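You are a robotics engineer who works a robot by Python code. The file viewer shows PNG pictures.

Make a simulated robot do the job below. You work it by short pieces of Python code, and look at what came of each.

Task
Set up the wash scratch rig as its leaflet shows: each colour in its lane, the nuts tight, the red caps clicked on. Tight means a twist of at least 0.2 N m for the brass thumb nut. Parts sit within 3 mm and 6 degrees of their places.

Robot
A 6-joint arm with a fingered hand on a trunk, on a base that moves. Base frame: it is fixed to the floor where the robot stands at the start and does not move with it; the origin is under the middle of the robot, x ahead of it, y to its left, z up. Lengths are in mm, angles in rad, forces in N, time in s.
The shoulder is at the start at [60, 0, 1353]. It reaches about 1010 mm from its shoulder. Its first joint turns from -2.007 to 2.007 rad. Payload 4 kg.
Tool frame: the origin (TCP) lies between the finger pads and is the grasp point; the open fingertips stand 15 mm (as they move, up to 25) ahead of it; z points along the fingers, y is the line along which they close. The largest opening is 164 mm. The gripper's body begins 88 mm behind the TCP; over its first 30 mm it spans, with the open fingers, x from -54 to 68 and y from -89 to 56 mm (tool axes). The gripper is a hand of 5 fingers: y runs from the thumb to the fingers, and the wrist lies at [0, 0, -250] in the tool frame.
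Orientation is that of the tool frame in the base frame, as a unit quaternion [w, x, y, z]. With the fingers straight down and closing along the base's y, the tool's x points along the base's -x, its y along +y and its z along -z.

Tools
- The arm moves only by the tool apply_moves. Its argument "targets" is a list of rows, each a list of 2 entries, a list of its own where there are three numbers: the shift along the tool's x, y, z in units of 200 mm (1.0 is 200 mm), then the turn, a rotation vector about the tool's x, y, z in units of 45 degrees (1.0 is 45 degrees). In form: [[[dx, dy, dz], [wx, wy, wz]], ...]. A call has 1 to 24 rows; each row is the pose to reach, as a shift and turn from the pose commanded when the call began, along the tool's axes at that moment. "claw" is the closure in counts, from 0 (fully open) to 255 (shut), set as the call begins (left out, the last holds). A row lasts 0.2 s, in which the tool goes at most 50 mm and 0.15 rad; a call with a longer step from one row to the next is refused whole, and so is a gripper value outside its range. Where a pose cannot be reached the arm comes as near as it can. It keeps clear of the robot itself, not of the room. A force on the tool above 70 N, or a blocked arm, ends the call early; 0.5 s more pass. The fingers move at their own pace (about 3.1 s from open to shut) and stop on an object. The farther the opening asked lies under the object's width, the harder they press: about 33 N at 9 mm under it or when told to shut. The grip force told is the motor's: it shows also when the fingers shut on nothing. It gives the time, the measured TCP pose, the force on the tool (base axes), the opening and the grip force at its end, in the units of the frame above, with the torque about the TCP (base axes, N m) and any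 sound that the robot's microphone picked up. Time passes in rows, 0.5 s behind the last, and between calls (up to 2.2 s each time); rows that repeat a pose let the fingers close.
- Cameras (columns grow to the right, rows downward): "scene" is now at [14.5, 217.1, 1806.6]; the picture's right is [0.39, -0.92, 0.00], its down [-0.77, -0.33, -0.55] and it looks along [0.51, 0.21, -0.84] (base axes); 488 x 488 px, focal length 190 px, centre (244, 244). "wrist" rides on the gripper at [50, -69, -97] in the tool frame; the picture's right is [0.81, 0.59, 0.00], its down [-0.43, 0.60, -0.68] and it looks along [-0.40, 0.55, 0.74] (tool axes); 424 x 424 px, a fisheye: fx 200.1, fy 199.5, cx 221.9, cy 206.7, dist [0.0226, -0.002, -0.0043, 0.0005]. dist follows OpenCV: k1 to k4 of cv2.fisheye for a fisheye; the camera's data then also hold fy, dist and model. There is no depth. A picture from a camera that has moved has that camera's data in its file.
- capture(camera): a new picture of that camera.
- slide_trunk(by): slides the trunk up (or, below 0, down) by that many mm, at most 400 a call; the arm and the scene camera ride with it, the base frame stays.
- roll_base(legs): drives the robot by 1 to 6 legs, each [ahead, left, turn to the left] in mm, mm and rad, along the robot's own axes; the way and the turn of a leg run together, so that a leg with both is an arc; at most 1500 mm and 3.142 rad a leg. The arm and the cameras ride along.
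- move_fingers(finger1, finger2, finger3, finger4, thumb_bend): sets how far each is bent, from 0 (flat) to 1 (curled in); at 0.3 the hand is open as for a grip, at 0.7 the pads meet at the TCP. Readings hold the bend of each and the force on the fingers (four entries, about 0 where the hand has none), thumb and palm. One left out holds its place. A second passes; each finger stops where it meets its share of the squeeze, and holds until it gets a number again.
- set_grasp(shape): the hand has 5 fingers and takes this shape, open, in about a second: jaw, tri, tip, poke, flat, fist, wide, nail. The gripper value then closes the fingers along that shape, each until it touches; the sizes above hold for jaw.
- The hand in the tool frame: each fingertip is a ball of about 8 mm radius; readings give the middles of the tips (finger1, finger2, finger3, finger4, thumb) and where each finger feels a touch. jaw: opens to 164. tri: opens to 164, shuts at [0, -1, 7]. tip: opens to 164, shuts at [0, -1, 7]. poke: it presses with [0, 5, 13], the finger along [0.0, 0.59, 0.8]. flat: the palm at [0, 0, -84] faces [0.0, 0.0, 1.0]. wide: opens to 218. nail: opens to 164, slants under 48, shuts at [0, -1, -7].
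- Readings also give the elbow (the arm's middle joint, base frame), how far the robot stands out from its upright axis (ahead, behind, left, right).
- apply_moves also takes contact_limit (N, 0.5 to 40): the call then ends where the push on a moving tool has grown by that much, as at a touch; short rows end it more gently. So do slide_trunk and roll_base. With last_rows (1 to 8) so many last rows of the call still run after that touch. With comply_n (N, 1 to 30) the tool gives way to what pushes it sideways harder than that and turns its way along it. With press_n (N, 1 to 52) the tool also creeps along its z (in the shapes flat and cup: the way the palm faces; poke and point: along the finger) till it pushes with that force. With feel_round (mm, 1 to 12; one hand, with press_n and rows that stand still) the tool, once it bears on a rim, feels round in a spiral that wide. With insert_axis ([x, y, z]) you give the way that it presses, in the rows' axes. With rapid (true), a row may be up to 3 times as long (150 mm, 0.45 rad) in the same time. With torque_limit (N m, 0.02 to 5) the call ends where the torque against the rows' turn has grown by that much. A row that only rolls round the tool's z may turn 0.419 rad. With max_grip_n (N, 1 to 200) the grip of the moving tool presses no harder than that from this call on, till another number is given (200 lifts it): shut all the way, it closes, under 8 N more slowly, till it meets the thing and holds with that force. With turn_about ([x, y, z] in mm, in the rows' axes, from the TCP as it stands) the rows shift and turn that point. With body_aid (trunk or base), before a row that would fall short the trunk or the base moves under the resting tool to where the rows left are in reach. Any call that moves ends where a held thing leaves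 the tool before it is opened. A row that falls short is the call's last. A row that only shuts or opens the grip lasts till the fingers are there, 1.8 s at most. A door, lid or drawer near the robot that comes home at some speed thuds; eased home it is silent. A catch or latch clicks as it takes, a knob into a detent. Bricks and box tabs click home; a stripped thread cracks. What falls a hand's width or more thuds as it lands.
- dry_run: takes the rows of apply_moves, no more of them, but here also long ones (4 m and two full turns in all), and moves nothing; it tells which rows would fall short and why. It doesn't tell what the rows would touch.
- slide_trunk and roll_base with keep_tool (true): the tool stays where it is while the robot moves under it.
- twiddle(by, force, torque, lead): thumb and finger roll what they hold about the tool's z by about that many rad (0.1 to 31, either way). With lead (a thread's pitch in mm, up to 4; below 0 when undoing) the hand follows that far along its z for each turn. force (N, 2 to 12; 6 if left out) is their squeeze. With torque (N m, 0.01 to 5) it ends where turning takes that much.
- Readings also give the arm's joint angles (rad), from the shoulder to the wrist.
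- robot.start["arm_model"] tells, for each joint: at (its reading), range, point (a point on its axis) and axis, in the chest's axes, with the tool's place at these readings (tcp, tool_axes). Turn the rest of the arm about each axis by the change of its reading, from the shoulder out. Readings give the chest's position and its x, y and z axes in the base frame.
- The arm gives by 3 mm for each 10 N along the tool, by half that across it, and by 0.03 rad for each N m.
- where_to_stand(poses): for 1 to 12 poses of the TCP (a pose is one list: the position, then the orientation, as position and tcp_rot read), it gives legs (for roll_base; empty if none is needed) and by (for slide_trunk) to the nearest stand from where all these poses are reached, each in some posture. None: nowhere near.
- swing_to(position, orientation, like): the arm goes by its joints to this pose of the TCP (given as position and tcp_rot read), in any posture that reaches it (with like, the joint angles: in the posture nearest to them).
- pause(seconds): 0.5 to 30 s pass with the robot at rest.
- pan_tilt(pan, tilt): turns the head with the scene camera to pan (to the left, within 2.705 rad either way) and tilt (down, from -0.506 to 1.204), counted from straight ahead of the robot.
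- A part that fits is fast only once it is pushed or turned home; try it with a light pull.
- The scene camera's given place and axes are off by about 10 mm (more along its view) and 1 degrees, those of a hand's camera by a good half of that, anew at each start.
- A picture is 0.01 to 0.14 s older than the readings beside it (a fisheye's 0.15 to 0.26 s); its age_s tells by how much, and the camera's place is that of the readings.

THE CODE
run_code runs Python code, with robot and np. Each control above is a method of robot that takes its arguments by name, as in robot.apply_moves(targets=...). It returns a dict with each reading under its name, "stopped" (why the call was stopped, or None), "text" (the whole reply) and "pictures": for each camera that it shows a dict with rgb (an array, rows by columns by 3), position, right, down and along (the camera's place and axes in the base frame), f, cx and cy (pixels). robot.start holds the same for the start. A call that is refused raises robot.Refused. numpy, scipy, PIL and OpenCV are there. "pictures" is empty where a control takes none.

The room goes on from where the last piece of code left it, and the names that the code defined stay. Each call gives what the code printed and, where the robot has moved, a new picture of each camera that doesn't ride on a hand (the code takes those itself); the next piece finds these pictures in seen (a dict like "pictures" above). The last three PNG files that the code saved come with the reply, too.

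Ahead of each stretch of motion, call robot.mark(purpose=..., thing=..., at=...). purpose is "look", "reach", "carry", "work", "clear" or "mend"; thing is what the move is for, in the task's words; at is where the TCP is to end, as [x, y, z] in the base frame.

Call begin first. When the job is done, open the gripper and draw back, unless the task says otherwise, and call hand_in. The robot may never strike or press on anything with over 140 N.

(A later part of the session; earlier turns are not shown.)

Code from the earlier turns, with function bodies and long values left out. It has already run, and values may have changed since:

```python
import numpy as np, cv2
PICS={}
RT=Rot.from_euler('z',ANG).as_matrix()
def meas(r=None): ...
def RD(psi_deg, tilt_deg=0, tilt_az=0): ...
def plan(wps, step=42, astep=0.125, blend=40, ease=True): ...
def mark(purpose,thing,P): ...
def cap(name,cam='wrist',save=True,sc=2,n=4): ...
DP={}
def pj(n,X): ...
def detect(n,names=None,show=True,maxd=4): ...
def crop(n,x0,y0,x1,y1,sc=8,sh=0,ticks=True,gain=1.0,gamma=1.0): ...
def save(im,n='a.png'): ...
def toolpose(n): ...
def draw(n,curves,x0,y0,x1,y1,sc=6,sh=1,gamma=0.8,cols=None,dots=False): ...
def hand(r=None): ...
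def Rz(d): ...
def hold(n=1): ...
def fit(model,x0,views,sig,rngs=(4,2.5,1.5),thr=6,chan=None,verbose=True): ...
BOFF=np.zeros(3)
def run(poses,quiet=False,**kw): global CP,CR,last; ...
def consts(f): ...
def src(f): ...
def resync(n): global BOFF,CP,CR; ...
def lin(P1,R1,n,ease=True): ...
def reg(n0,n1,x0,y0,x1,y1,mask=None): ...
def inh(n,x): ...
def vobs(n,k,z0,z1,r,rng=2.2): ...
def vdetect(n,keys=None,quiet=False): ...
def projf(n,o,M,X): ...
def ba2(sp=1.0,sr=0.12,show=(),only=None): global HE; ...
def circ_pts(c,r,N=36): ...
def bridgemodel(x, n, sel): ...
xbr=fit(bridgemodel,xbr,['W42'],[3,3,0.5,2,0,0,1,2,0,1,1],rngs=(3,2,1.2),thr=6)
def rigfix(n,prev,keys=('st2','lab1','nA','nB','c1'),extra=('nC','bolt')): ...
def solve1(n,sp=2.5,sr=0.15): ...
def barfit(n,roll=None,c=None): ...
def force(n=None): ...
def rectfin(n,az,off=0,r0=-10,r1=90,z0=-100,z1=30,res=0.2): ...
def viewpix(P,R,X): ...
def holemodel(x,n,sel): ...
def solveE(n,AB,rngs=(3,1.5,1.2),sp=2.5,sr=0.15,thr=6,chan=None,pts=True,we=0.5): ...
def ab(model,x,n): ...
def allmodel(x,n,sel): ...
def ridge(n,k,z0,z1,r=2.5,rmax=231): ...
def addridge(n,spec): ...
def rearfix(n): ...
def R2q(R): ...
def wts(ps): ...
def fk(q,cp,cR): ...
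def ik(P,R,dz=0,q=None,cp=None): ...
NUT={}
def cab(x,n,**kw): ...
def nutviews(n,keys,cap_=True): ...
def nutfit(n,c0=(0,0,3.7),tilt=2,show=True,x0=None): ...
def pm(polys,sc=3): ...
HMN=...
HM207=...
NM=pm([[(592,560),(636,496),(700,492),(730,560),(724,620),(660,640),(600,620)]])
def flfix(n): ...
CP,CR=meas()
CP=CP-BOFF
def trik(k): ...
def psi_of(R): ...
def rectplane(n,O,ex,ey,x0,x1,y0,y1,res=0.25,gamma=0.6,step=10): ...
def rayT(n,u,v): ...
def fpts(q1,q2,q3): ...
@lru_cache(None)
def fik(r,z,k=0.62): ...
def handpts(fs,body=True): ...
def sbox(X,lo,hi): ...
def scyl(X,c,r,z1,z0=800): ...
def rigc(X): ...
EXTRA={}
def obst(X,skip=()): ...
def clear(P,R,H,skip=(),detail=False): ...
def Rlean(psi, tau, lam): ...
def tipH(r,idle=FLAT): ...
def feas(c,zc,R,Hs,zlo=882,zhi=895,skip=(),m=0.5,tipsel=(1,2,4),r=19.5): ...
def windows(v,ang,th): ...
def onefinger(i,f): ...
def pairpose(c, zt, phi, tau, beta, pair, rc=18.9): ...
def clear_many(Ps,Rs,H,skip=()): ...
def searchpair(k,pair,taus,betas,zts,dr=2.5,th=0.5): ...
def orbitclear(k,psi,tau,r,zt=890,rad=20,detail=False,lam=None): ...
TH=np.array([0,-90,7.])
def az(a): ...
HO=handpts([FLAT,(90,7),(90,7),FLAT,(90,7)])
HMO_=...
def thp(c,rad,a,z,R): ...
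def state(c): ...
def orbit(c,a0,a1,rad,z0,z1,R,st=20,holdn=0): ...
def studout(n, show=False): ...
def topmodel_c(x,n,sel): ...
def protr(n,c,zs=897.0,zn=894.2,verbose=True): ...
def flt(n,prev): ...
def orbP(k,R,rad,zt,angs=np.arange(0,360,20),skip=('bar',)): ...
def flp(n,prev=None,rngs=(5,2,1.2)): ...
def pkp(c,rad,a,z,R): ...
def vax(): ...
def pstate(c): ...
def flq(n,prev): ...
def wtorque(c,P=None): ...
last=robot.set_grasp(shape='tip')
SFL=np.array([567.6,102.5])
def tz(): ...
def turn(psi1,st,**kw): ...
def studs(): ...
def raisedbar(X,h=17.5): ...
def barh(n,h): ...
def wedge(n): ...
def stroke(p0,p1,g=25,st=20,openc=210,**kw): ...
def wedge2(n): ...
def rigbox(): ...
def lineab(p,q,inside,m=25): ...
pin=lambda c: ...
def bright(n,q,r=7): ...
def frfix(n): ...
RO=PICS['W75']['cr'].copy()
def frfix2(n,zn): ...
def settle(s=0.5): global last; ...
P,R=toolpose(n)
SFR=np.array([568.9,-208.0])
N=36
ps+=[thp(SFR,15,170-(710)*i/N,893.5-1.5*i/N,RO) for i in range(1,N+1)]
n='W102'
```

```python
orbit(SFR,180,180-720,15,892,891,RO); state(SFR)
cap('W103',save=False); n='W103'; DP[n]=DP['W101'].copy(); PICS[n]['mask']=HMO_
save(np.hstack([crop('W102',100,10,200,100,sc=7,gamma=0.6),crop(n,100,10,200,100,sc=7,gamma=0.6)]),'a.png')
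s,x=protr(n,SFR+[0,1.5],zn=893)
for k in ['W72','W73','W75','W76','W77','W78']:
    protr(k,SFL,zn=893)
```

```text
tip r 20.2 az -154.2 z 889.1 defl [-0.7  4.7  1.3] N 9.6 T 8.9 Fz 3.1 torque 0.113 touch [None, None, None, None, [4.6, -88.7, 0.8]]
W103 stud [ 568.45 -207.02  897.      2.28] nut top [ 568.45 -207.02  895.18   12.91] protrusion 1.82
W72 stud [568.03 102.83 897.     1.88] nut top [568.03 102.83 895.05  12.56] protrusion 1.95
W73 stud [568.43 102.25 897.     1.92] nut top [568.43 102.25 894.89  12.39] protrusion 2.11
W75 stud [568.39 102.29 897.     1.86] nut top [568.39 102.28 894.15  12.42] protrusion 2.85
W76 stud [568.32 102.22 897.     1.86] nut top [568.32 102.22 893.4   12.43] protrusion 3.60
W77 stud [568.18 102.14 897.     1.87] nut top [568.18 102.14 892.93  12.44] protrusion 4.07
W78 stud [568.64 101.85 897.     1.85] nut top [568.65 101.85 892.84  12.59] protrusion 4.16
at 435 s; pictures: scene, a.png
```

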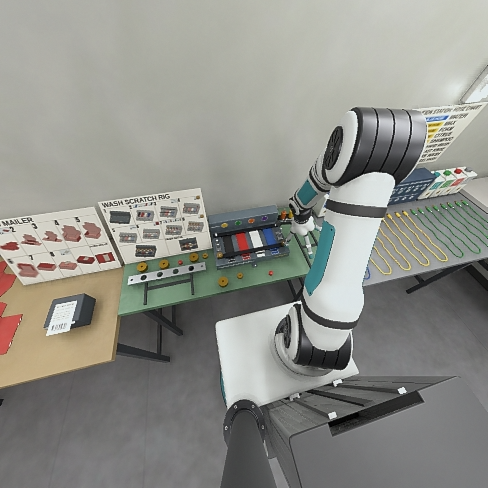

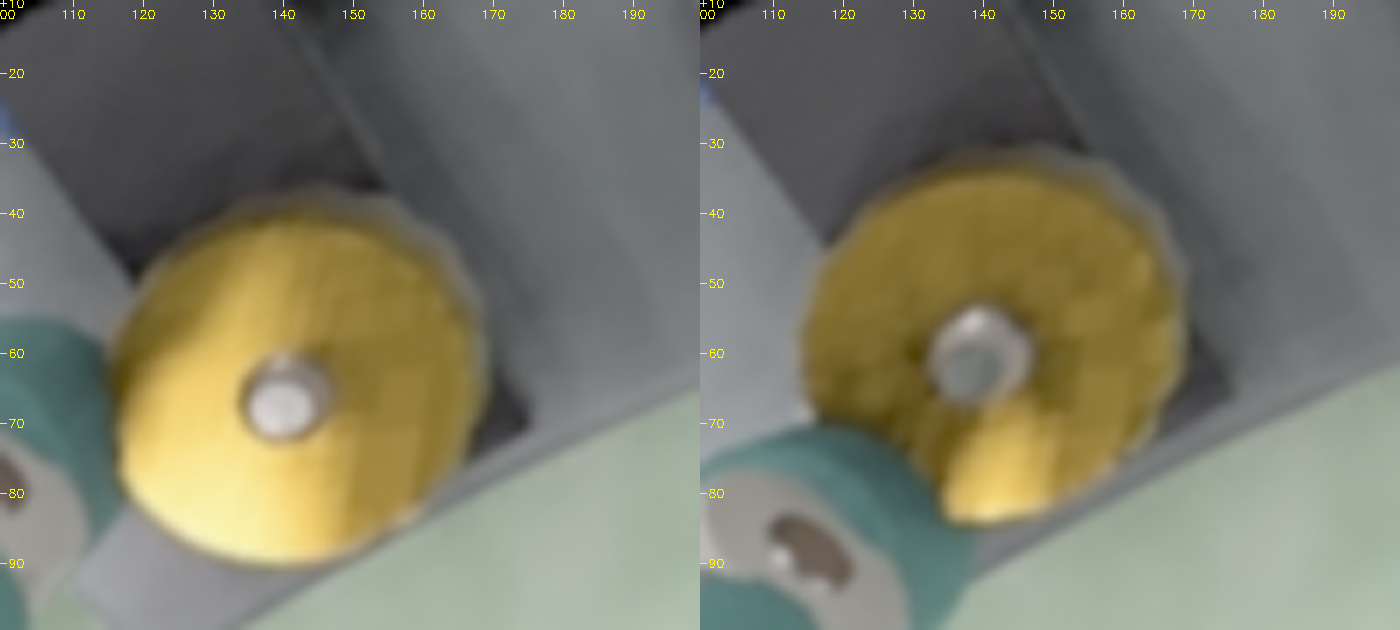

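```python
def drive(c,R,steps,tip=None,target=0.28):
    tip=TH if tip is None else tip
    for rad,a,z in steps:
        P=np.r_[c+rad*az(a),z]-R@tip
        run(lin(P,R,2,ease=False),quiet=True)
        N_,T_=state(c); mp=meas()[0]-BOFF
        print('   cmd',rad,a,'wrist-based %.3f'%wtorque(c),last['stopped'],last.get('sound'))
        if T_*0.0127>target or last['stopped'] or N_<3: break
    return T_*0.0127
drive(SFR,RO,[(12.5,172,890),(12,160,889.5),(11.5,148,889.5)])
```

```text
tip r 19.1 az -155.1 z 892.9 defl [ 0.   5.3 -0.7] N 14.3 T 9.2 Fz 3.3 torque 0.117 touch [None, None, None, None, [5.7, -89.5, 1.9]]
   cmd 12.5 172 wrist-based 0.101 None None
  tip r 18.6 az -163.3 z 892.1 defl [0.4 5.  0.6] N 14.2 T 11.0 Fz 8.1 torque 0.139 touch [None, None, None, None, [5.6, -89.1, 1.7]]
   cmd 12 160 wrist-based 0.202 None None
  tip r 18.0 az -166.1 z 889.5 defl [0.4 5.  0.6] N 16.5 T 13.5 Fz 4.8 torque 0.171 touch [None, None, None, None, [5.7, -89.6, 1.0]]
   cmd 11.5 148 wrist-based 0.243 None None
at 437 s; pictures: scene
```

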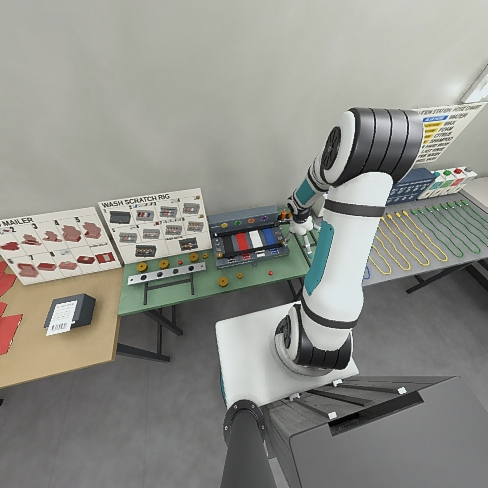

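```python
def ctorque(c):
    mp,mR=meas(); P=mp-BOFF; F=RT.T@np.array(last.get('mean force',last['ft_force'])); t=(last.get('touch') or [None]*5)[4]
    if t is None: print('no touch'); return 0
    C=P+mR@np.array(t); d=C[:2]-c; n_=d/np.linalg.norm(d); tcw=np.array([n_[1],-n_[0]])
    Tq=RT.T@np.array(last['wrist_torque']); e=P[:2]-c; w=Tq[2]+(e[0]*F[1]-e[1]*F[0])/1000
    print('  t',last['time'],'contact r %.1f az %.0f z %.1f'%(np.linalg.norm(d),np.degrees(np.arctan2(d[1],d[0])),C[2]),'N %.1f T %.1f Fz %.1f'%(F[:2]@n_,-F[:2]@tcw,F[2]),'contact-based %.3f'%(-F[:2]@tcw*0.0127),'wrist-based %.3f'%w,'others',[i for i in range(4) if last['touch'][i] is not None])
    return -F[:2]@tcw*0.0127,w
ctorque(SFR); settle(); ctorque(SFR)
cap('W104',save=False); n='W104'; DP[n]=DP['W101'].copy(); PICS[n]['mask']=HMO_
frfix2(n,892.8); print(toolpose(n)[0]-PICS[n]['tcp'],-BOFF)
P,R=toolpose(n); C=P+R@np.array(last['touch'][4]); print(C,C[:2]-SFR)
save(draw(n,[circ_pts(np.r_[SFR,892.8],12.7,48)[0],C[None]],70,20,190,130,sc=10,gamma=0.6,dots=True),'a.png')
```

```text
t 437.2 contact r 14.6 az 167 z 894.3 N 8.5 T 19.6 Fz 4.8 contact-based 0.248 wrist-based 0.243 others []
  t 437.7 contact r 15.1 az 167 z 894.8 N 7.6 T 19.8 Fz 6.2 contact-based 0.252 wrist-based 0.275 others []
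W104 TCP [ 574.58 -287.68  923.59] rot [-0.06  1.03  1.88] off [-5.58 -5.31 -1.04] sd [0.16 0.11 0.26] edges 66 0.29 {}
[-1.08 -0.56  1.69] [-1.64 -0.18  1.81]
[ 554.83 -204.96  894.59] [-14.07   3.04]
at 438 s; pictures: scene, a.png
```

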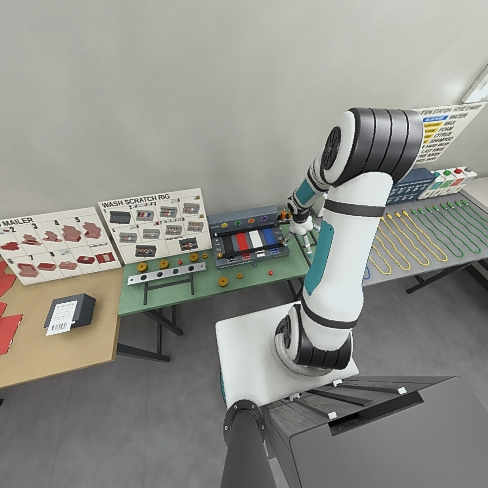

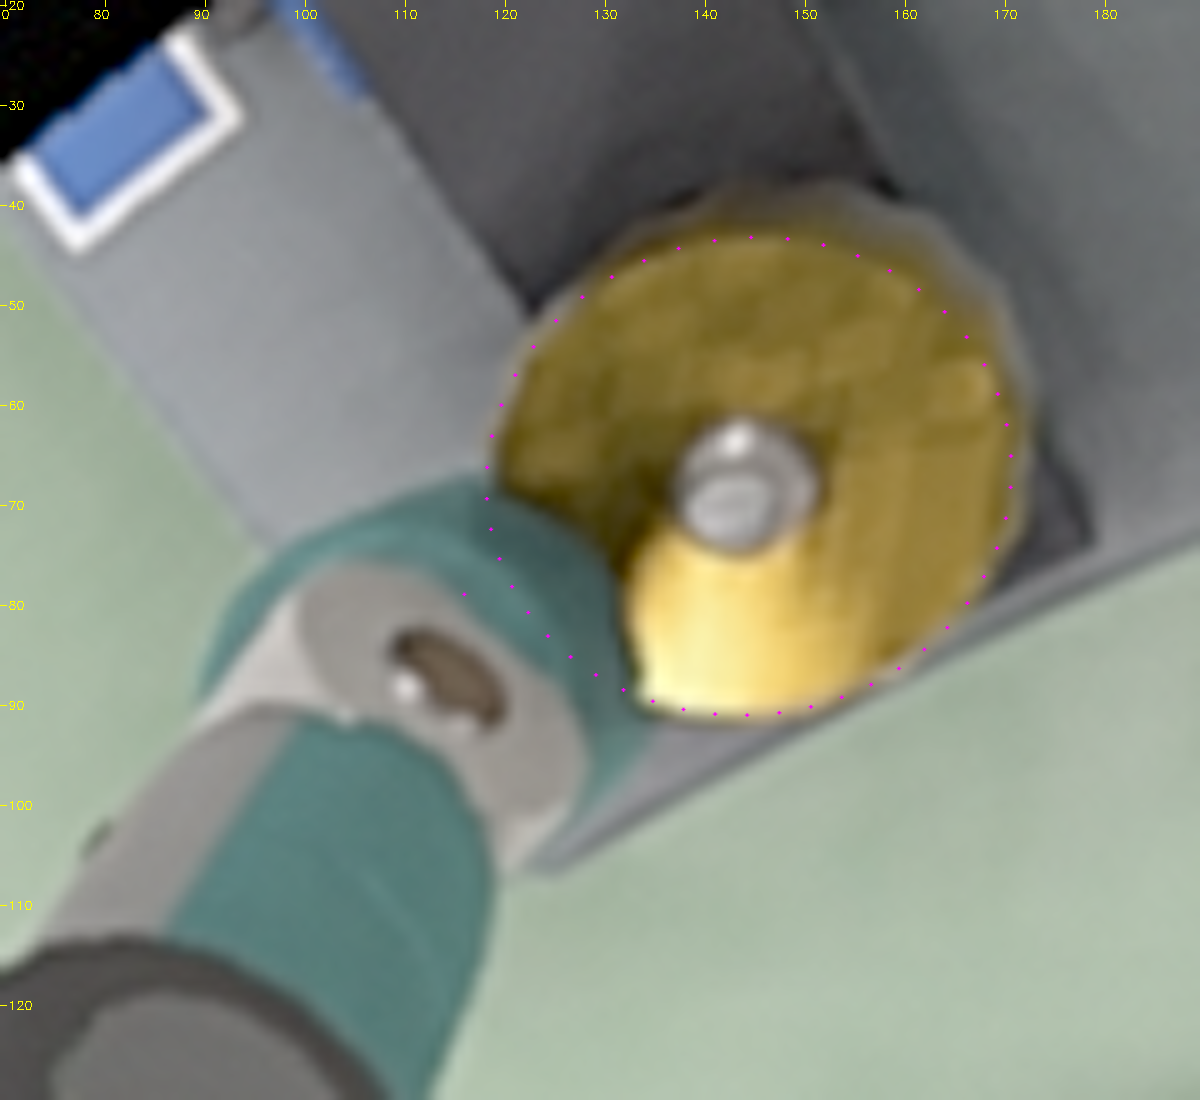

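```python
run(lin(thp(SFR,11.2,135,889.3,RO)[0],RO,2,ease=False),quiet=True); ctorque(SFR); state(SFR); print(last.get('sound'),last['stopped'])
```

```text
t 438.5 contact r 13.7 az 160 z 895.2 N 6.5 T 24.0 Fz 6.1 contact-based 0.305 wrist-based 0.314 others []
  tip r 17.3 az -166.3 z 891.0 defl [-0.1  5.7  0.5] N 18.6 T 16.5 Fz 6.1 torque 0.209 touch [None, None, None, None, [6.1, -89.7, 1.1]]
None None
at 439 s; pictures: scene
```

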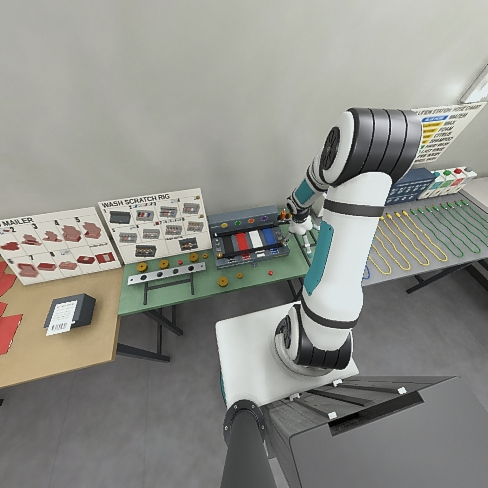

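```python
EXTRA['nutFR']=lambda X: scyl(X,SFR,12.7,893)
Ps=thp(SFL,27,190,891.5,RO)[0]; Pr=thp(SFR,27,194,892,RO)[0]
mark('clear','brass thumb nut',Pr+[0,0,20])
run(lin(Pr,RO,3),quiet=True)
wp=[(Pr+[-2,20,25],None),(Ps+[-2,-20,25],None),(Ps,None)]
ps=plan(wp,blend=25)
print([round(clear(P,R,HO)) for P,R in ps])
mark('work','brass thumb nut',thp(SFL,15,180,891,RO)[0])
run(ps); settle()
cap('W105',sc=3); n='W105'; DP[n]=np.zeros(6); PICS[n]['mask']=HMO_
def flfix2(n,zn):
    print(detect(n,names=['lab1','lab3','c1','nC'],maxd=5),end=' ')
    solveE(n,[circ_pts(np.r_[629.4,102.5,925.4],4.3,24),circ_pts(np.r_[SFL,zn],12.7,48),circ_pts(np.r_[629.4,102.5,898.5],8.8,24),cab(NUT['nC'],n,top='full',bot=True)],rngs=(5,3,1.5,1.2))
flfix2(n,893); P,R=toolpose(n); print('thumb',P+R@np.array(last['fingertips'][4]),P-PICS[n]['tcp'])
```

```text
[11, 30, 32, 32, 32, 32, 32, 28, 10, 6]
t 442.1  pos [562.89  20.48 923.7 ] err [ 0.88  3.12 -2.92] rerr [-0.28 -0.19 -0.38] F [0.36 0.02 0.1 ] Tq [ 0.   -0.01  0.  ] w 163.2 gf 0.0
['lab1', 'lab3'] W105 TCP [563.74  19.87 923.83] rot [-0.1  -0.42 -0.33] off [ 1.73  2.52 -2.8 ] sd [0.11 0.08 0.15] edges 216 0.15 {'lab1': 0.6, 'lab3': 0.1}
thumb [543.15 101.17 889.3 ] [ 0.95 -0.43  0.13]
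at 443 s; pictures: scene, W105.png
```

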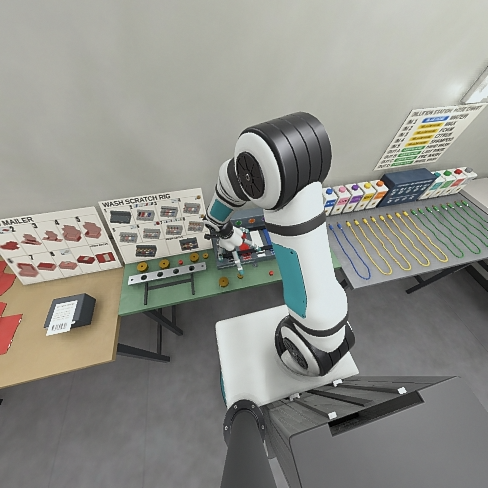

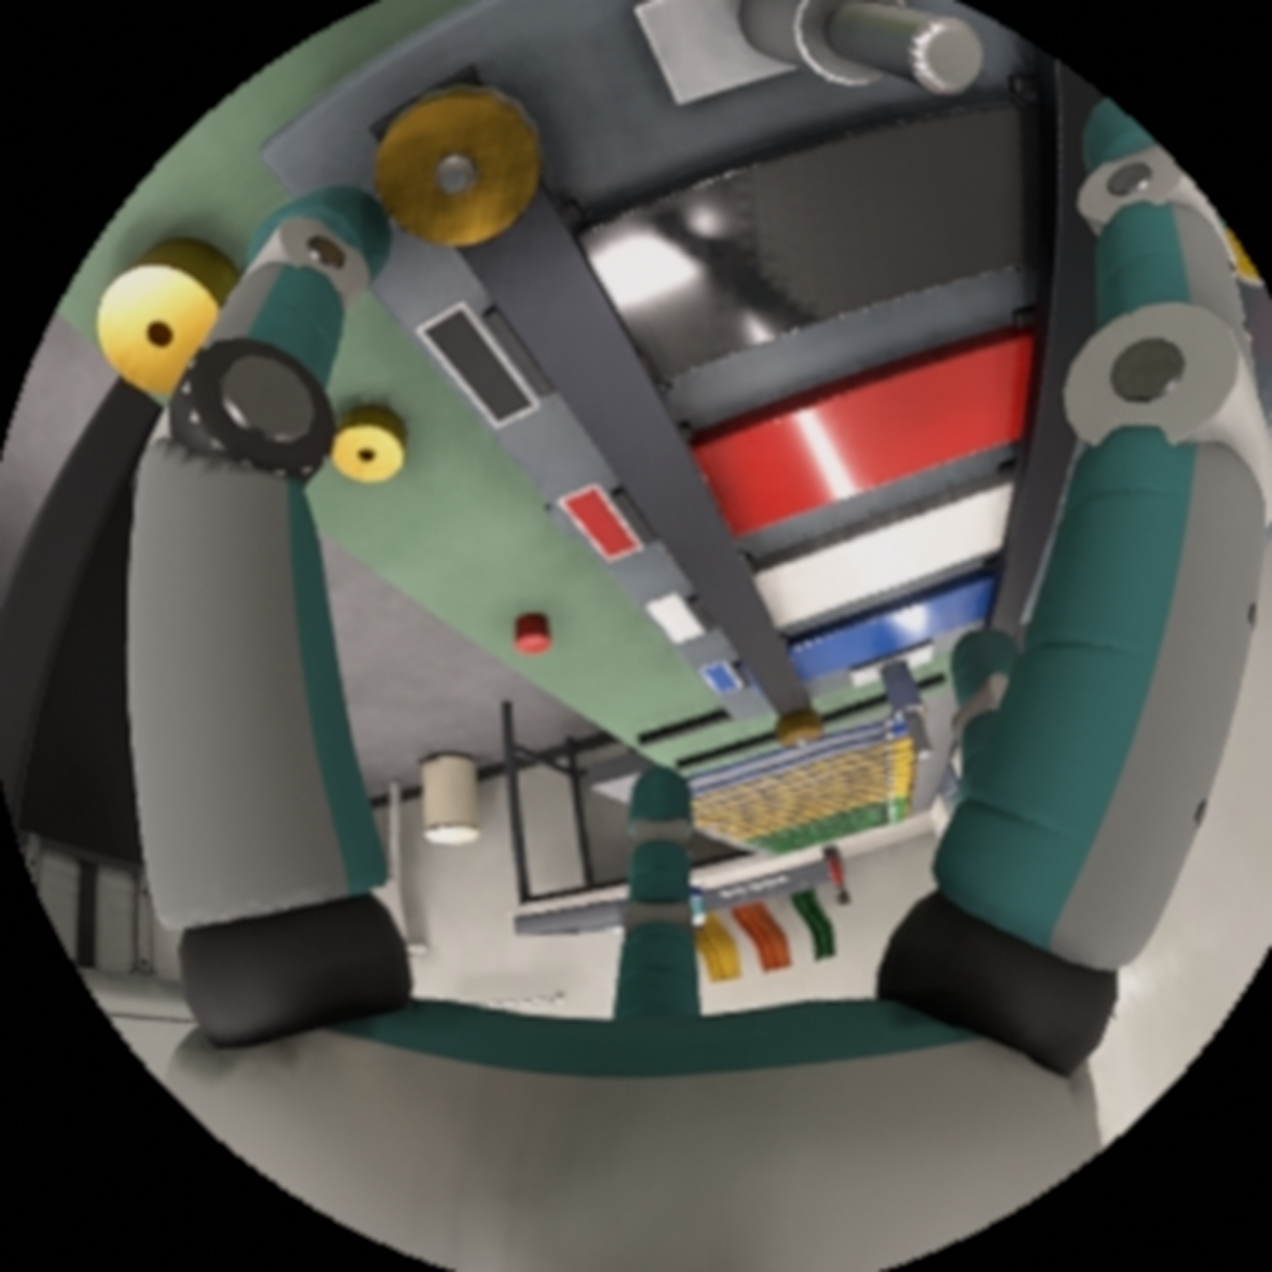

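```python
resync(n)
ps=[thp(SFL,20,180,891,RO),thp(SFL,16.5,170,891.3,RO)]
N=18
ps+=[thp(SFL,15,170-350*i/N,891.3,RO) for i in range(1,N+1)]
run(ps,quiet=True); state(SFL); ctorque(SFL)
```

```text
resync [563.74  19.87 923.83] BOFF [-0.95  0.43 -0.13]
  tip r 18.9 az 161.8 z 890.3 defl [ 0.  -6.8 -2.8] N 2.3 T -1.1 Fz -0.2 torque -0.014 touch [None, None, None, None, [5.2, -93.4, 2.9]]
  t 447.1 contact r 13.0 az 160 z 892.6 N 2.4 T -1.0 Fz -0.2 contact-based -0.013 wrist-based -0.010 others []
at 447 s; pictures: scene
```

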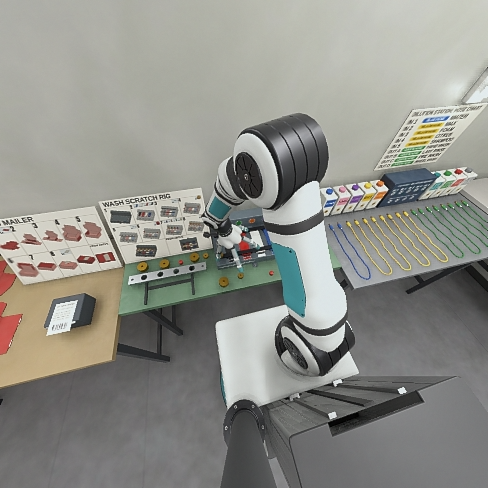

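```python
cap('W106',save=False); n='W106'; DP[n]=DP['W105'].copy(); PICS[n]['mask']=HMO_
flfix2(n,893)
for k in ['W73','W75','W76','W78','W105','W106']:
    s,x=protr(k,SFL,zn=893)
    xx=fit(topmodel_c,np.r_[SFL,893,12.55],[k],[0.3,0.3,3,0.02],rngs=(3,1.5,1),thr=8,verbose=False); print('    ',xx)
ims=[]
for k in ['W73','W76','W78','W106']:
    q=pj(k,np.r_[SFL,893][None])[0].astype(int); ims.append(crop(k,q[0]-35,q[1]-38,q[0]+35,q[1]+32,sc=6,gamma=0.6))
save(np.hstack(ims),'a.png')
ims=[]
for k in ['W73','W76','W105','W106']:
    q=pj(k,np.r_[SFR,888][None])[0].astype(int); ims.append(draw(k,[np.array([[*SFR,880.5],[*SFR,897]])],q[0]-20,q[1]-20,q[0]+20,q[1]+20,sc=10,gamma=0.6,dots=True))
save(np.hstack(ims),'b.png')
```

```text
['lab1', 'lab3', 'c1'] W106 TCP [572.54  23.37 925.64] rot [-0.37  0.21  0.34] off [-1.07  1.33 -0.79] sd [0.1  0.09 0.18] edges 197 0.16 {'lab1': 0.6, 'lab3': 0.2, 'c1': 0.7}
W73 stud [568.43 102.25 897.     1.92] nut top [568.43 102.25 894.89  12.39] protrusion 2.11
     [567.92 101.88 893.77  12.55]
W75 stud [568.39 102.29 897.     1.86] nut top [568.39 102.28 894.15  12.42] protrusion 2.85
     [567.94 101.85 893.03  12.55]
W76 stud [568.32 102.22 897.     1.86] nut top [568.32 102.22 893.4   12.43] protrusion 3.60
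     [567.92 101.89 892.48  12.55]
W78 stud [568.64 101.85 897.     1.85] nut top [568.65 101.85 892.84  12.59] protrusion 4.16
     [568.59 101.8  892.71  12.56]
W105 stud [567.65 102.44 897.     1.92] nut top [567.65 102.44 892.71  12.72] protrusion 4.29
     [567.87 102.65 893.88  12.55]
W106 stud [567.97 102.85 897.     2.3 ] nut top [567.97 102.84 894.52  12.53] protrusion 2.48
     [567.79 102.43 893.33  12.55]
at 447 s; pictures: a.png, b.png
```

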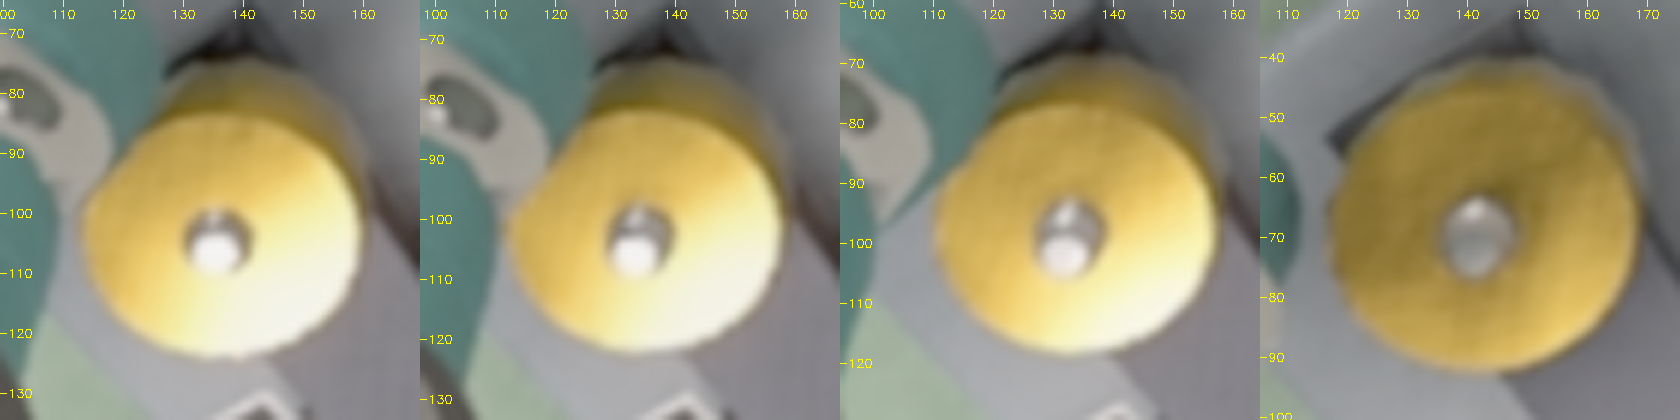

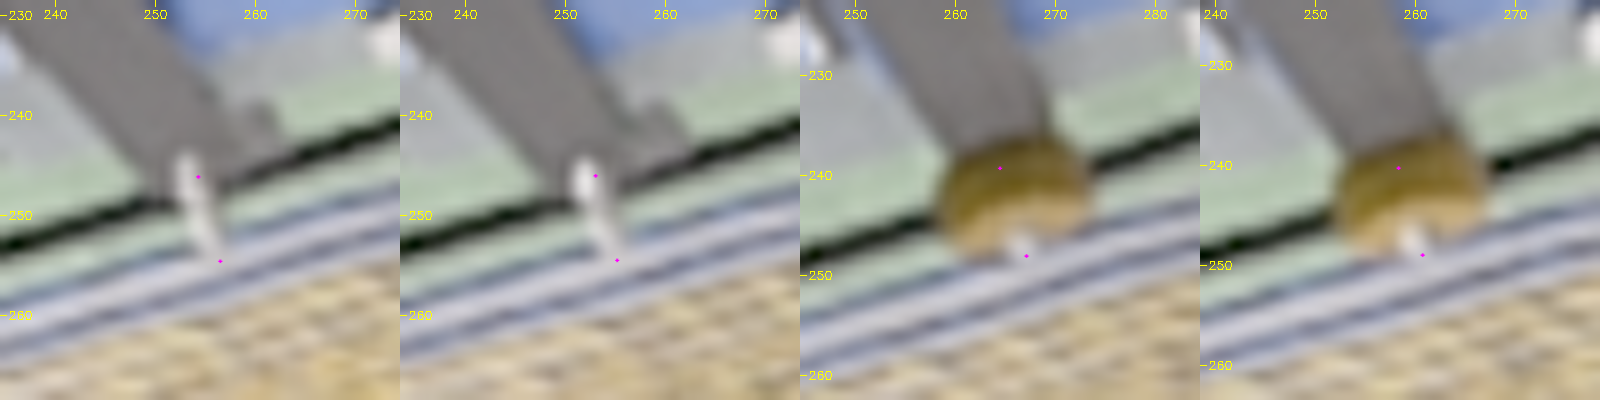

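```python
orbit(SFL,180,-180,14.5,891.3,891,RO); state(SFL); ctorque(SFL)
```

```text
tip r 21.0 az -146.7 z 892.7 defl [-1.2  3.8  0.7] N 7.3 T 8.5 Fz 3.8 torque 0.108 touch [None, None, None, None, [5.7, -90.4, 4.2]]
  t 451.2 contact r 13.1 az -159 z 894.5 N 5.4 T 9.8 Fz 3.8 contact-based 0.125 wrist-based 0.201 others []
at 451 s; pictures: scene
```

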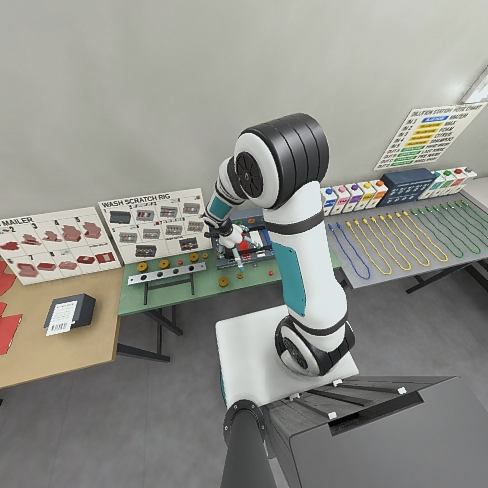

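```python
def drive(c,R,steps,tip=None,target=0.28):
    tip=TH if tip is None else tip
    for rad,a,z in steps:
        P=np.r_[c+rad*az(a),z]-R@tip
        run(lin(P,R,2,ease=False),quiet=True)
        print('cmd',rad,a,last['stopped'],last.get('sound')); N_,T_=state(c); q=ctorque(c)
        if q==0 or (q[0]+q[1])/2>target or last['stopped'] or N_<3: break
    return q
drive(SFL,RO,[(12.5,172,889),(12,160,888.5),(11.5,148,888.5),(11.2,136,888.5)],target=0.285)
```

```text
cmd 12.5 172 None None
  tip r 18.6 az 143.8 z 889.4 defl [  0.6 -10.2  -4.6] N 3.5 T -0.7 Fz -0.3 torque -0.008 touch [None, None, None, None, [3.8, -94.1, 2.6]]
  t 452.1 contact r 12.1 az 149 z 891.1 N 3.4 T -1.0 Fz -0.3 contact-based -0.013 wrist-based -0.151 others []
cmd 12 160 None None
  tip r 17.7 az 147.9 z 890.5 defl [-0.3 -3.4 -1.6] N 8.8 T -3.1 Fz 0.1 torque -0.039 touch [None, None, None, None, [2.3, -88.3, 4.7]]
  t 453.0 contact r 12.5 az 153 z 892.7 N 8.4 T -3.9 Fz 0.1 contact-based -0.050 wrist-based -0.050 others []
cmd 11.5 148 None None
  tip r 16.8 az 151.0 z 890.2 defl [ 0.1 -1.2 -1.5] N 12.2 T -3.0 Fz 0.2 torque -0.038 touch [None, None, None, None, [1.9, -86.6, 6.9]]
  t 453.9 contact r 12.3 az 161 z 890.2 N 11.5 T -5.0 Fz 0.2 contact-based -0.064 wrist-based -0.060 others []
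cmd 11.2 136 None None
  tip r 17.3 az 150.1 z 888.4 defl [-0.2 -0.2  0.1] N 14.0 T -2.8 Fz 1.1 torque -0.035 touch [None, None, None, None, [1.8, -86.1, 7.4]]
  t 454.7 contact r 13.1 az 156 z 889.3 N 13.6 T -4.2 Fz 1.1 contact-based -0.053 wrist-based 0.015 others []
at 455 s; pictures: scene
```

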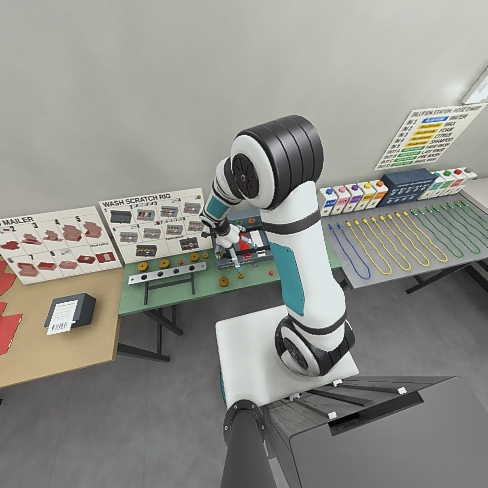

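```python
drive(SFL,RO,[(11,112,890),(11,95,890.5)],target=0.285)
```

```text
cmd 11 112 None None
  tip r 17.1 az 142.9 z 889.6 defl [-0.2 -0.2  0.1] N 17.1 T 3.4 Fz -1.7 torque 0.044 touch [None, None, None, None, [1.8, -86.6, 8.0]]
  t 455.4 contact r 12.9 az 146 z 889.8 N 17.3 T 2.7 Fz -1.7 contact-based 0.034 wrist-based 0.017 others []
cmd 11 95 None None
  tip r 15.9 az 141.6 z 890.3 defl [ 0.1 -0.4 -0.9] N 19.0 T 4.5 Fz -1.4 torque 0.057 touch [None, None, None, None, [1.3, -87.4, 7.1]]
  t 456.0 contact r 12.7 az 145 z 890.2 N 19.2 T 3.3 Fz -1.4 contact-based 0.041 wrist-based 0.092 others []
at 456 s; pictures: scene
```

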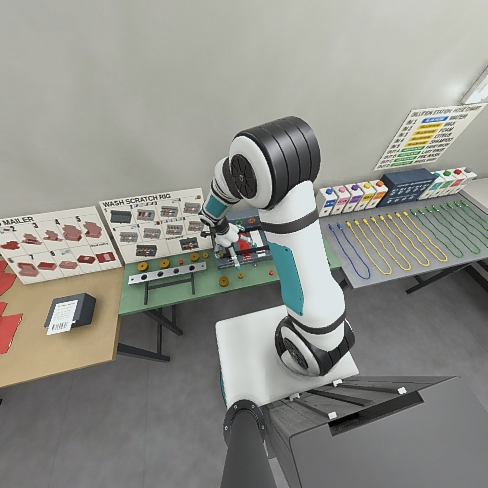

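```python
def push(c,R,n=4,st=5,z=None,target=0.285,Nmin=1.3,tip=None):
    tip=TH if tip is None else tip
    for i in range(n):
        mp,mR=meas(); T=mp-BOFF+mR@np.array(last['fingertips'][4]); d=T[:2]-c; nn=d/np.linalg.norm(d); t=np.array([nn[1],-nn[0]])
        F=RT.T@np.array(last.get('mean force',last['ft_force'])); N_=F[:2]@nn; T_=-F[:2]@t
        dn=np.clip((Nmin*(T_+1.3*st)-N_)/2.2,-1,3)
        P=CP+np.r_[st*t-dn*nn,0]
        if z is not None: P[2]=z-(R@tip)[2]
        run(lin(P,R,2,ease=False),quiet=True)
        print('step',i,'dn %.1f'%dn,last['stopped'],last.get('sound')); N_,T_=state(c); q=ctorque(c)
        if q==0 or (q[0]+q[1])/2>target or last['stopped'] or N_<3: break
    return q
push(SFL,RO,n=3,z=890.5)
```

```text
step 0 dn -1.0 None None
  tip r 17.4 az 129.0 z 890.9 defl [ 0.   0.4 -1.4] N 15.3 T 11.2 Fz -0.2 torque 0.142 touch [None, None, None, None, [3.0, -85.9, 7.1]]
  t 456.8 contact r 12.6 az 123 z 890.5 N 14.0 T 12.7 Fz -0.2 contact-based 0.162 wrist-based 0.276 others []
step 1 dn 3.0 None None
  tip r 19.7 az 51.0 z 892.5 defl [0.4 3.4 1.3] N 8.2 T 3.6 Fz 0.1 torque 0.046 touch [None, None, None, None, [-4.1, -82.6, 9.2]]
  t 457.6 contact r 13.7 az 48 z 892.9 N 8.0 T 4.0 Fz 0.1 contact-based 0.051 wrist-based 0.043 others []
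step 2 dn 2.3 None None
  tip r 19.6 az 44.3 z 892.8 defl [0.2 0.4 0.5] N 7.2 T 4.1 Fz 0.9 torque 0.052 touch [None, None, None, None, [-3.4, -85.6, 6.8]]
  t 458.3 contact r 14.7 az 39 z 894.7 N 6.8 T 4.7 Fz 0.9 contact-based 0.060 wrist-based 0.064 others []
at 458 s; pictures: scene
```

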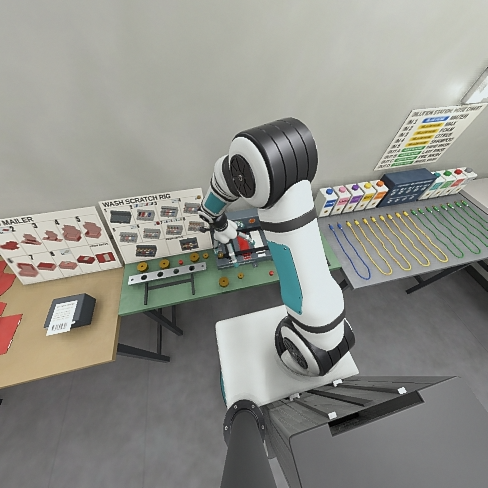

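```python
Pr=thp(SFL,27,45,893,RO)[0]
R1=RD(-56); P1=np.r_[SFL,908]
mark('work','brass thumb nut',np.r_[SFL,896])
wp=[(Pr,None),(Pr+[0,0,35],None),(np.r_[SFL+[-8,-10],955],R1),(np.r_[SFL,940],R1)]
ps=plan(wp,blend=15,step=24,astep=0.08)
print(len(ps),[(round(clear(P,R,HO)),round(clear(P,R,tipH(55))),round(clear(P,R,tipH(23)))) for P,R in ps])
k=3
run(ps[:k],quiet=True); run(ps[k:]+lin(np.r_[SFL,940],R1,1)*0,claw=207); hand()
```

```text
11 [(2, 12, 17), (14, 19, 19), (22, 22, 22), (25, 25, 25), (34, 34, 34), (45, 41, 45), (56, 46, 44), (50, 36, 42), (37, 27, 38), (27, 14, 28), (25, 9, 22)]
t 461.4  pos [568.64 102.16 939.8 ] err [ 1.04 -0.34 -0.2 ] rerr [ 0.1   0.46 -0.07] F [-0.41  0.48  0.1 ] Tq [ 0.02 -0.02  0.01] w 60.1 gf 0.1
tips [[112.5, -35.8, -11.7], [19.4, 25.5, 6.7], [-18.8, 26.1, 7.3], [-111.6, -36.1, -10.6], [-0.1, -45.7, 6.4]] bend [0.0, 0.58, 0.58, 0.0, 0.52] ff [0.0, 0.0, 0.1, 0.1, 0.1, 0.0]
at 461 s; pictures: scene
```

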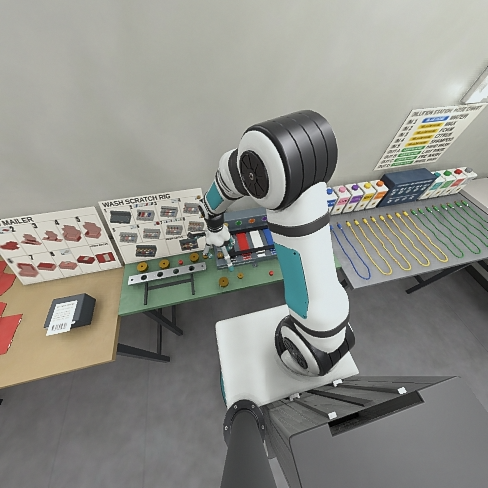

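```python
run(lin(np.r_[SFL-[0.7,0],907],R1,6)); settle(); hand()
cap('W107',save=False); n='W107'; DP[n]=np.zeros(6); PICS[n]['mask']=HM207
print(detect(n,names=['lab1','c1','nD','w1'],maxd=5))
solveE(n,[ab(bridgemodel,xbr,n),circ_pts(np.r_[629.4,102.5,925.4],4.3,24),cab(NUT['nC'],n,top='full',bot=True)],rngs=(4,2,1.2))
s,x=protr(n,SFL,zn=892.5); print(toolpose(n)[0]-PICS[n]['tcp'])
save(crop(n,180,130,270,220,sc=10,gamma=0.6),'a.png')
```

```text
t 463.4  pos [566.96 102.46 907.  ] err [ 0.06 -0.04  0.  ] rerr [ 0.1   0.46 -0.07] F [-0.02 -0.22  0.1 ] Tq [-0.01  0.03 -0.02] w 31.5 gf 0.0
tips [[112.5, -36.5, -11.1], [14.1, 19.2, 6.9], [-13.7, 19.0, 6.1], [-111.6, -36.1, -10.6], [0.4, -23.3, 6.3]] bend [0.0, 0.62, 0.63, 0.0, 0.62] ff [0.1, 0.0, 0.0, 0.0, 0.0, 0.1]
['lab1', 'nD']
W107 TCP [566.46 102.38 907.26] rot [0.24 0.18 0.2 ] off [-0.44 -0.12  0.26] sd [0.16 0.17 0.2 ] edges 108 0.19 {'lab1': 0.9, 'nD': 0.4}
W107 stud [567.72 101.86 897.     1.88] nut top [567.72 101.86 892.85  12.82] protrusion 4.15
[-0.59 -0.03  0.16]
at 464 s; pictures: scene, a.png
```

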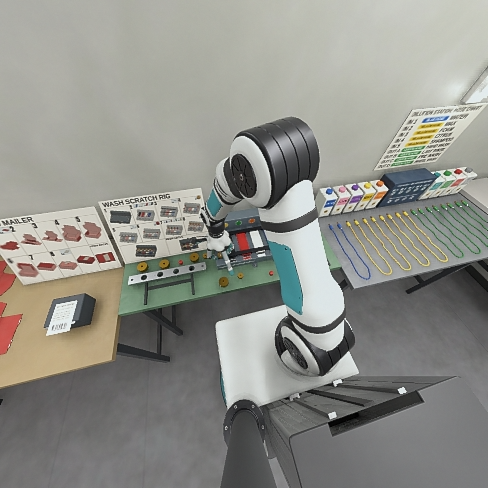

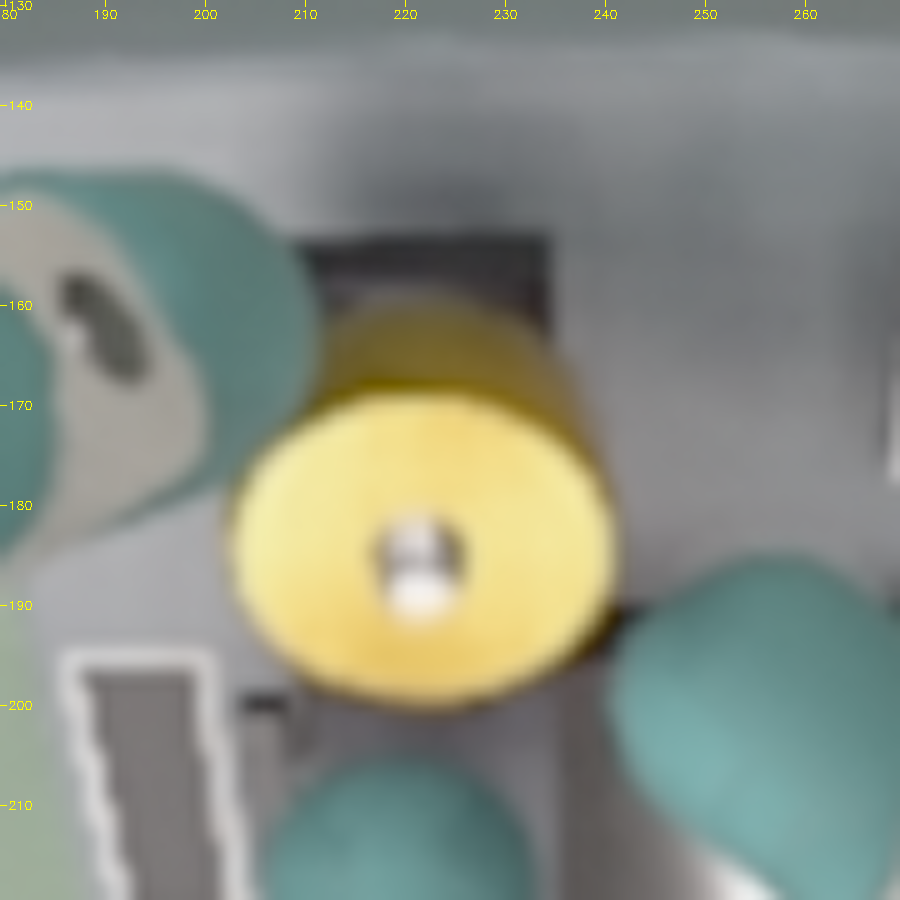

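```python
resync(n); PF=np.r_[567.7,102.0,896.2]
run(lin(PF,R1,3),quiet=True)
run(hold(2),claw=255,max_grip_n=25); t0=tz()
r=turn(-140,4,torque_limit=0.2); print('psi',psi_of(CR),psi_of(meas()[1]),'tz',t0,tz(),last.get('sound')); hand()
```

```text
resync [566.46 102.38 907.26] BOFF [ 0.59  0.03 -0.16]
t 466.5  pos [569.17 102.08 895.4 ] err [ 1.47  0.08 -0.8 ] rerr [-0.24  0.34 -0.07] F [1.23 0.9  1.4 ] Tq [-0.02 -0.01 -0.05] w 22.5 gf 25.2
   ['mean force: [-0.02, 0.09, 2.5]', 'touch: [-, [6.3, 10.4, 5.7], [-7.7, 10.7, 7.6], -, [-1.0, -13.5, 6.0]]']
t 468.6 STOP pos [566.93 101.43 895.  ] err [ 0.59  0.03 -0.16] rerr [0. 0. 0.] F [ 0.75  0.48 -0.2 ] Tq [ 0.06 -0.04  0.22] w 22.2 gf 24.9
   ['touch: [-, [8.3, 9.1, 6.7], [-5.3, 11.5, 4.6], -, [-0.2, -14.8, 6.0]]', 'stopped in row 7: the torque grew by the amount asked; the commanded pose is now the measured one']
psi -80.41282298643576 -80.41282298643576 tz -0.05 0.22 None
tips [[89.4, -28.8, 3.8], [12.1, 12.1, 5.7], [-7.6, 14.7, 4.4], [-88.6, -28.8, 5.2], [0.0, -19.3, 6.0]] bend [0.27, 0.66, 0.66, 0.27, 0.64] ff [0.0, 15.7, 15.2, 0.1, 25.0, 0.0]
at 469 s; pictures: scene
```

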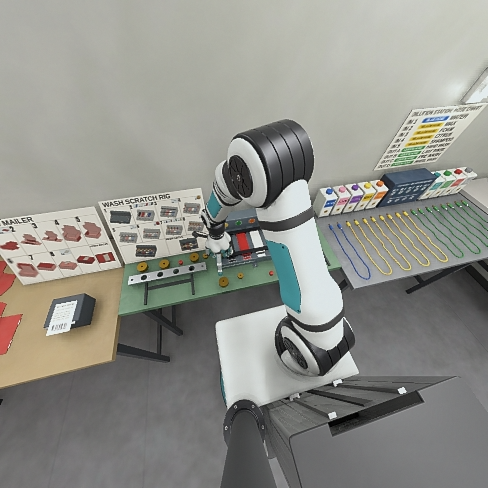

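```python
turn(psi_of(CR)-9,3); print('psi',psi_of(CR),psi_of(meas()[1]),'tz',tz(),last.get('sound')); hand()
cap('W108',save=False); n='W108'; DP[n]=DP['W107'].copy(); PICS[n]['mask']=NM
save(crop(n,100,100,340,340,sc=5,gamma=0.6),'a.png')
```

```text
t 469.7  pos [572.19 102.26 895.8 ] err [5.85 0.86 0.64] rerr [ 0.04 -0.26 -0.17] F [ 8.62 -1.15  0.8 ] Tq [-0.01 -0.01  0.14] w 21.9 gf 24.7
   ['touch: [-, [4.8, 8.2, 4.7], [-8.6, 11.3, 7.0], -, [-2.2, -14.0, 5.4]]']
psi -89.41282298643576 -89.58052753094776 tz 0.14 None
tips [[89.4, -28.8, 3.8], [8.3, 13.5, 5.4], [-9.9, 15.2, 6.2], [-88.6, -28.8, 5.2], [0.0, -19.3, 6.0]] bend [0.27, 0.68, 0.65, 0.27, 0.64] ff [0.0, 11.8, 19.2, 0.0, 22.7, 0.1]
at 470 s; pictures: scene, a.png
```

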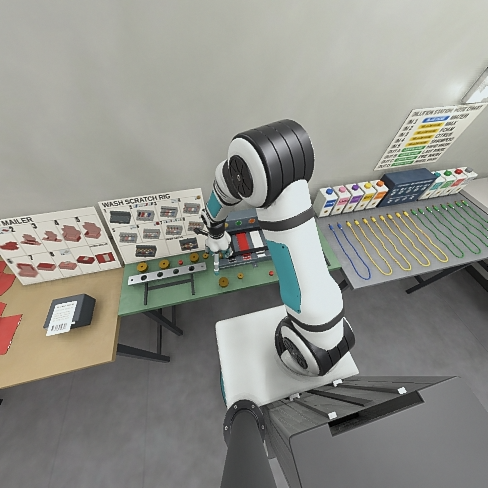

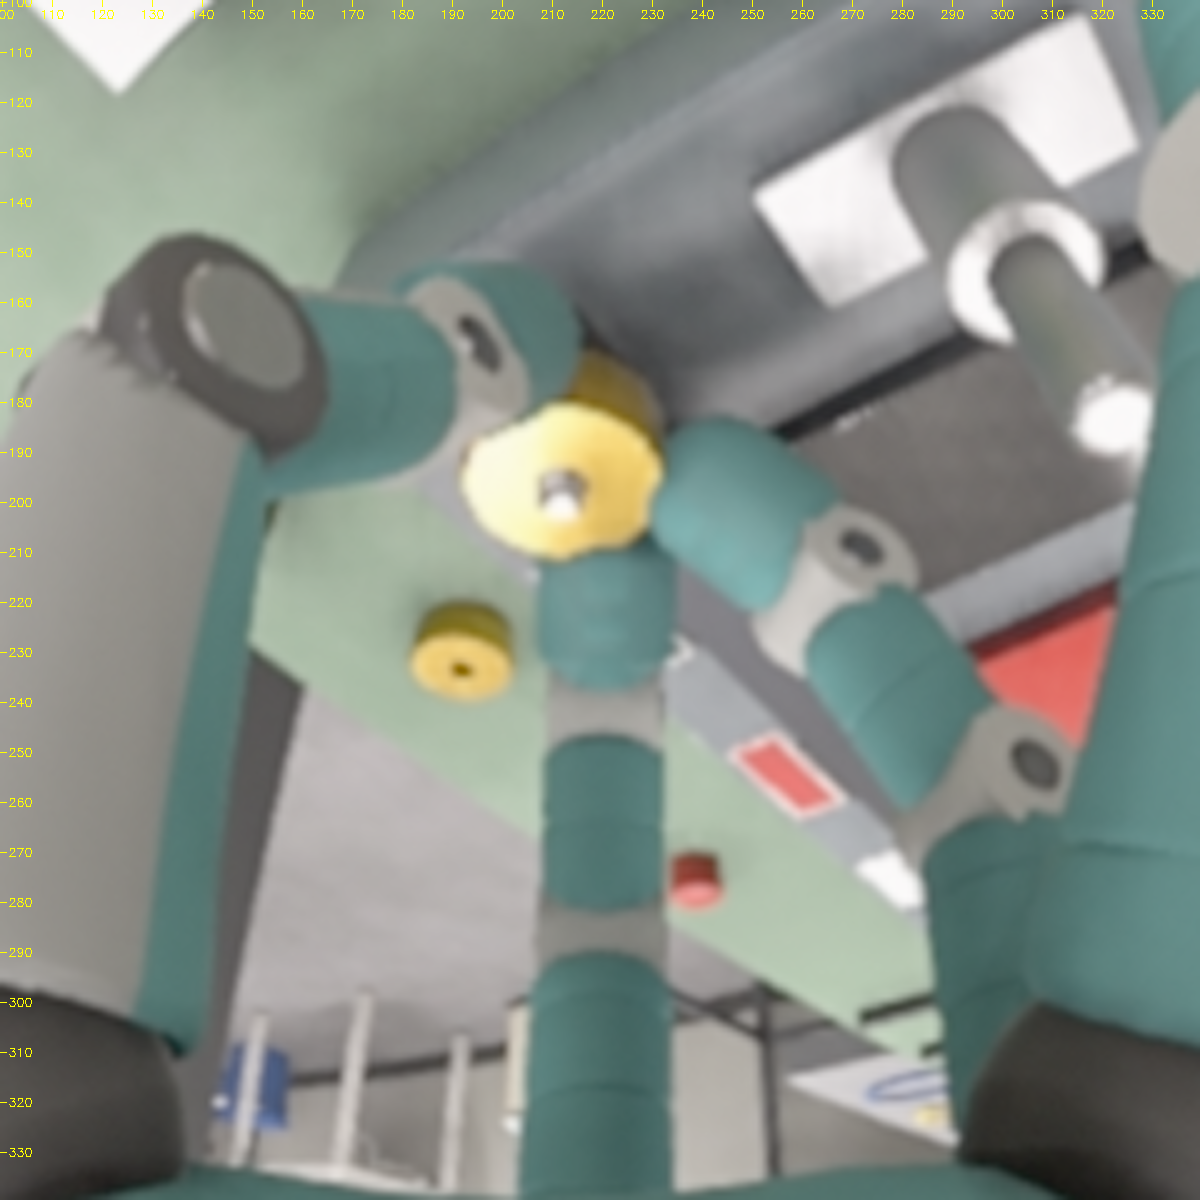

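```python
run(lin(np.r_[567.5,101.8,895.6],CR,3),claw=212)
settle()
cap('W109',save=False); n='W109'; DP[n]=DP['W107'].copy(); PICS[n]['mask']=HMN
s,x=protr(n,SFL,zn=892.5); P,R=toolpose(n); print('nut in hand',R.T@(x[:3]-P),x[:3]-P); hand()
```

```text
t 472.2  pos [568.86 102.73 895.2 ] err [ 1.36  0.93 -0.4 ] rerr [-0.2   0.16 -0.28] F [ 2.82 -0.74  0.3 ] Tq [-0.04 -0.02  0.07] w 28.4 gf 0.1
   ['touch: [-, [5.0, 10.3, 5.5], [-9.0, 19.1, 15.3], -, [-0.6, -14.8, 6.0]]']
W109 stud [566.7  102.99 897.     1.96] nut top [566.7  102.99 892.76  12.72] protrusion 4.24
nut in hand [-2.44 -0.78  3.74] [-2.45  0.75 -3.74]
tips [[89.4, -28.8, 3.8], [9.1, 15.2, 4.6], [-14.2, 17.5, 6.3], [-88.6, -28.8, 5.2], [0.7, -21.9, 7.0]] bend [0.27, 0.66, 0.64, 0.27, 0.62] ff [0.0, 3.1, 0.6, 0.1, 0.6, 0.0]
at 473 s; pictures: scene
```

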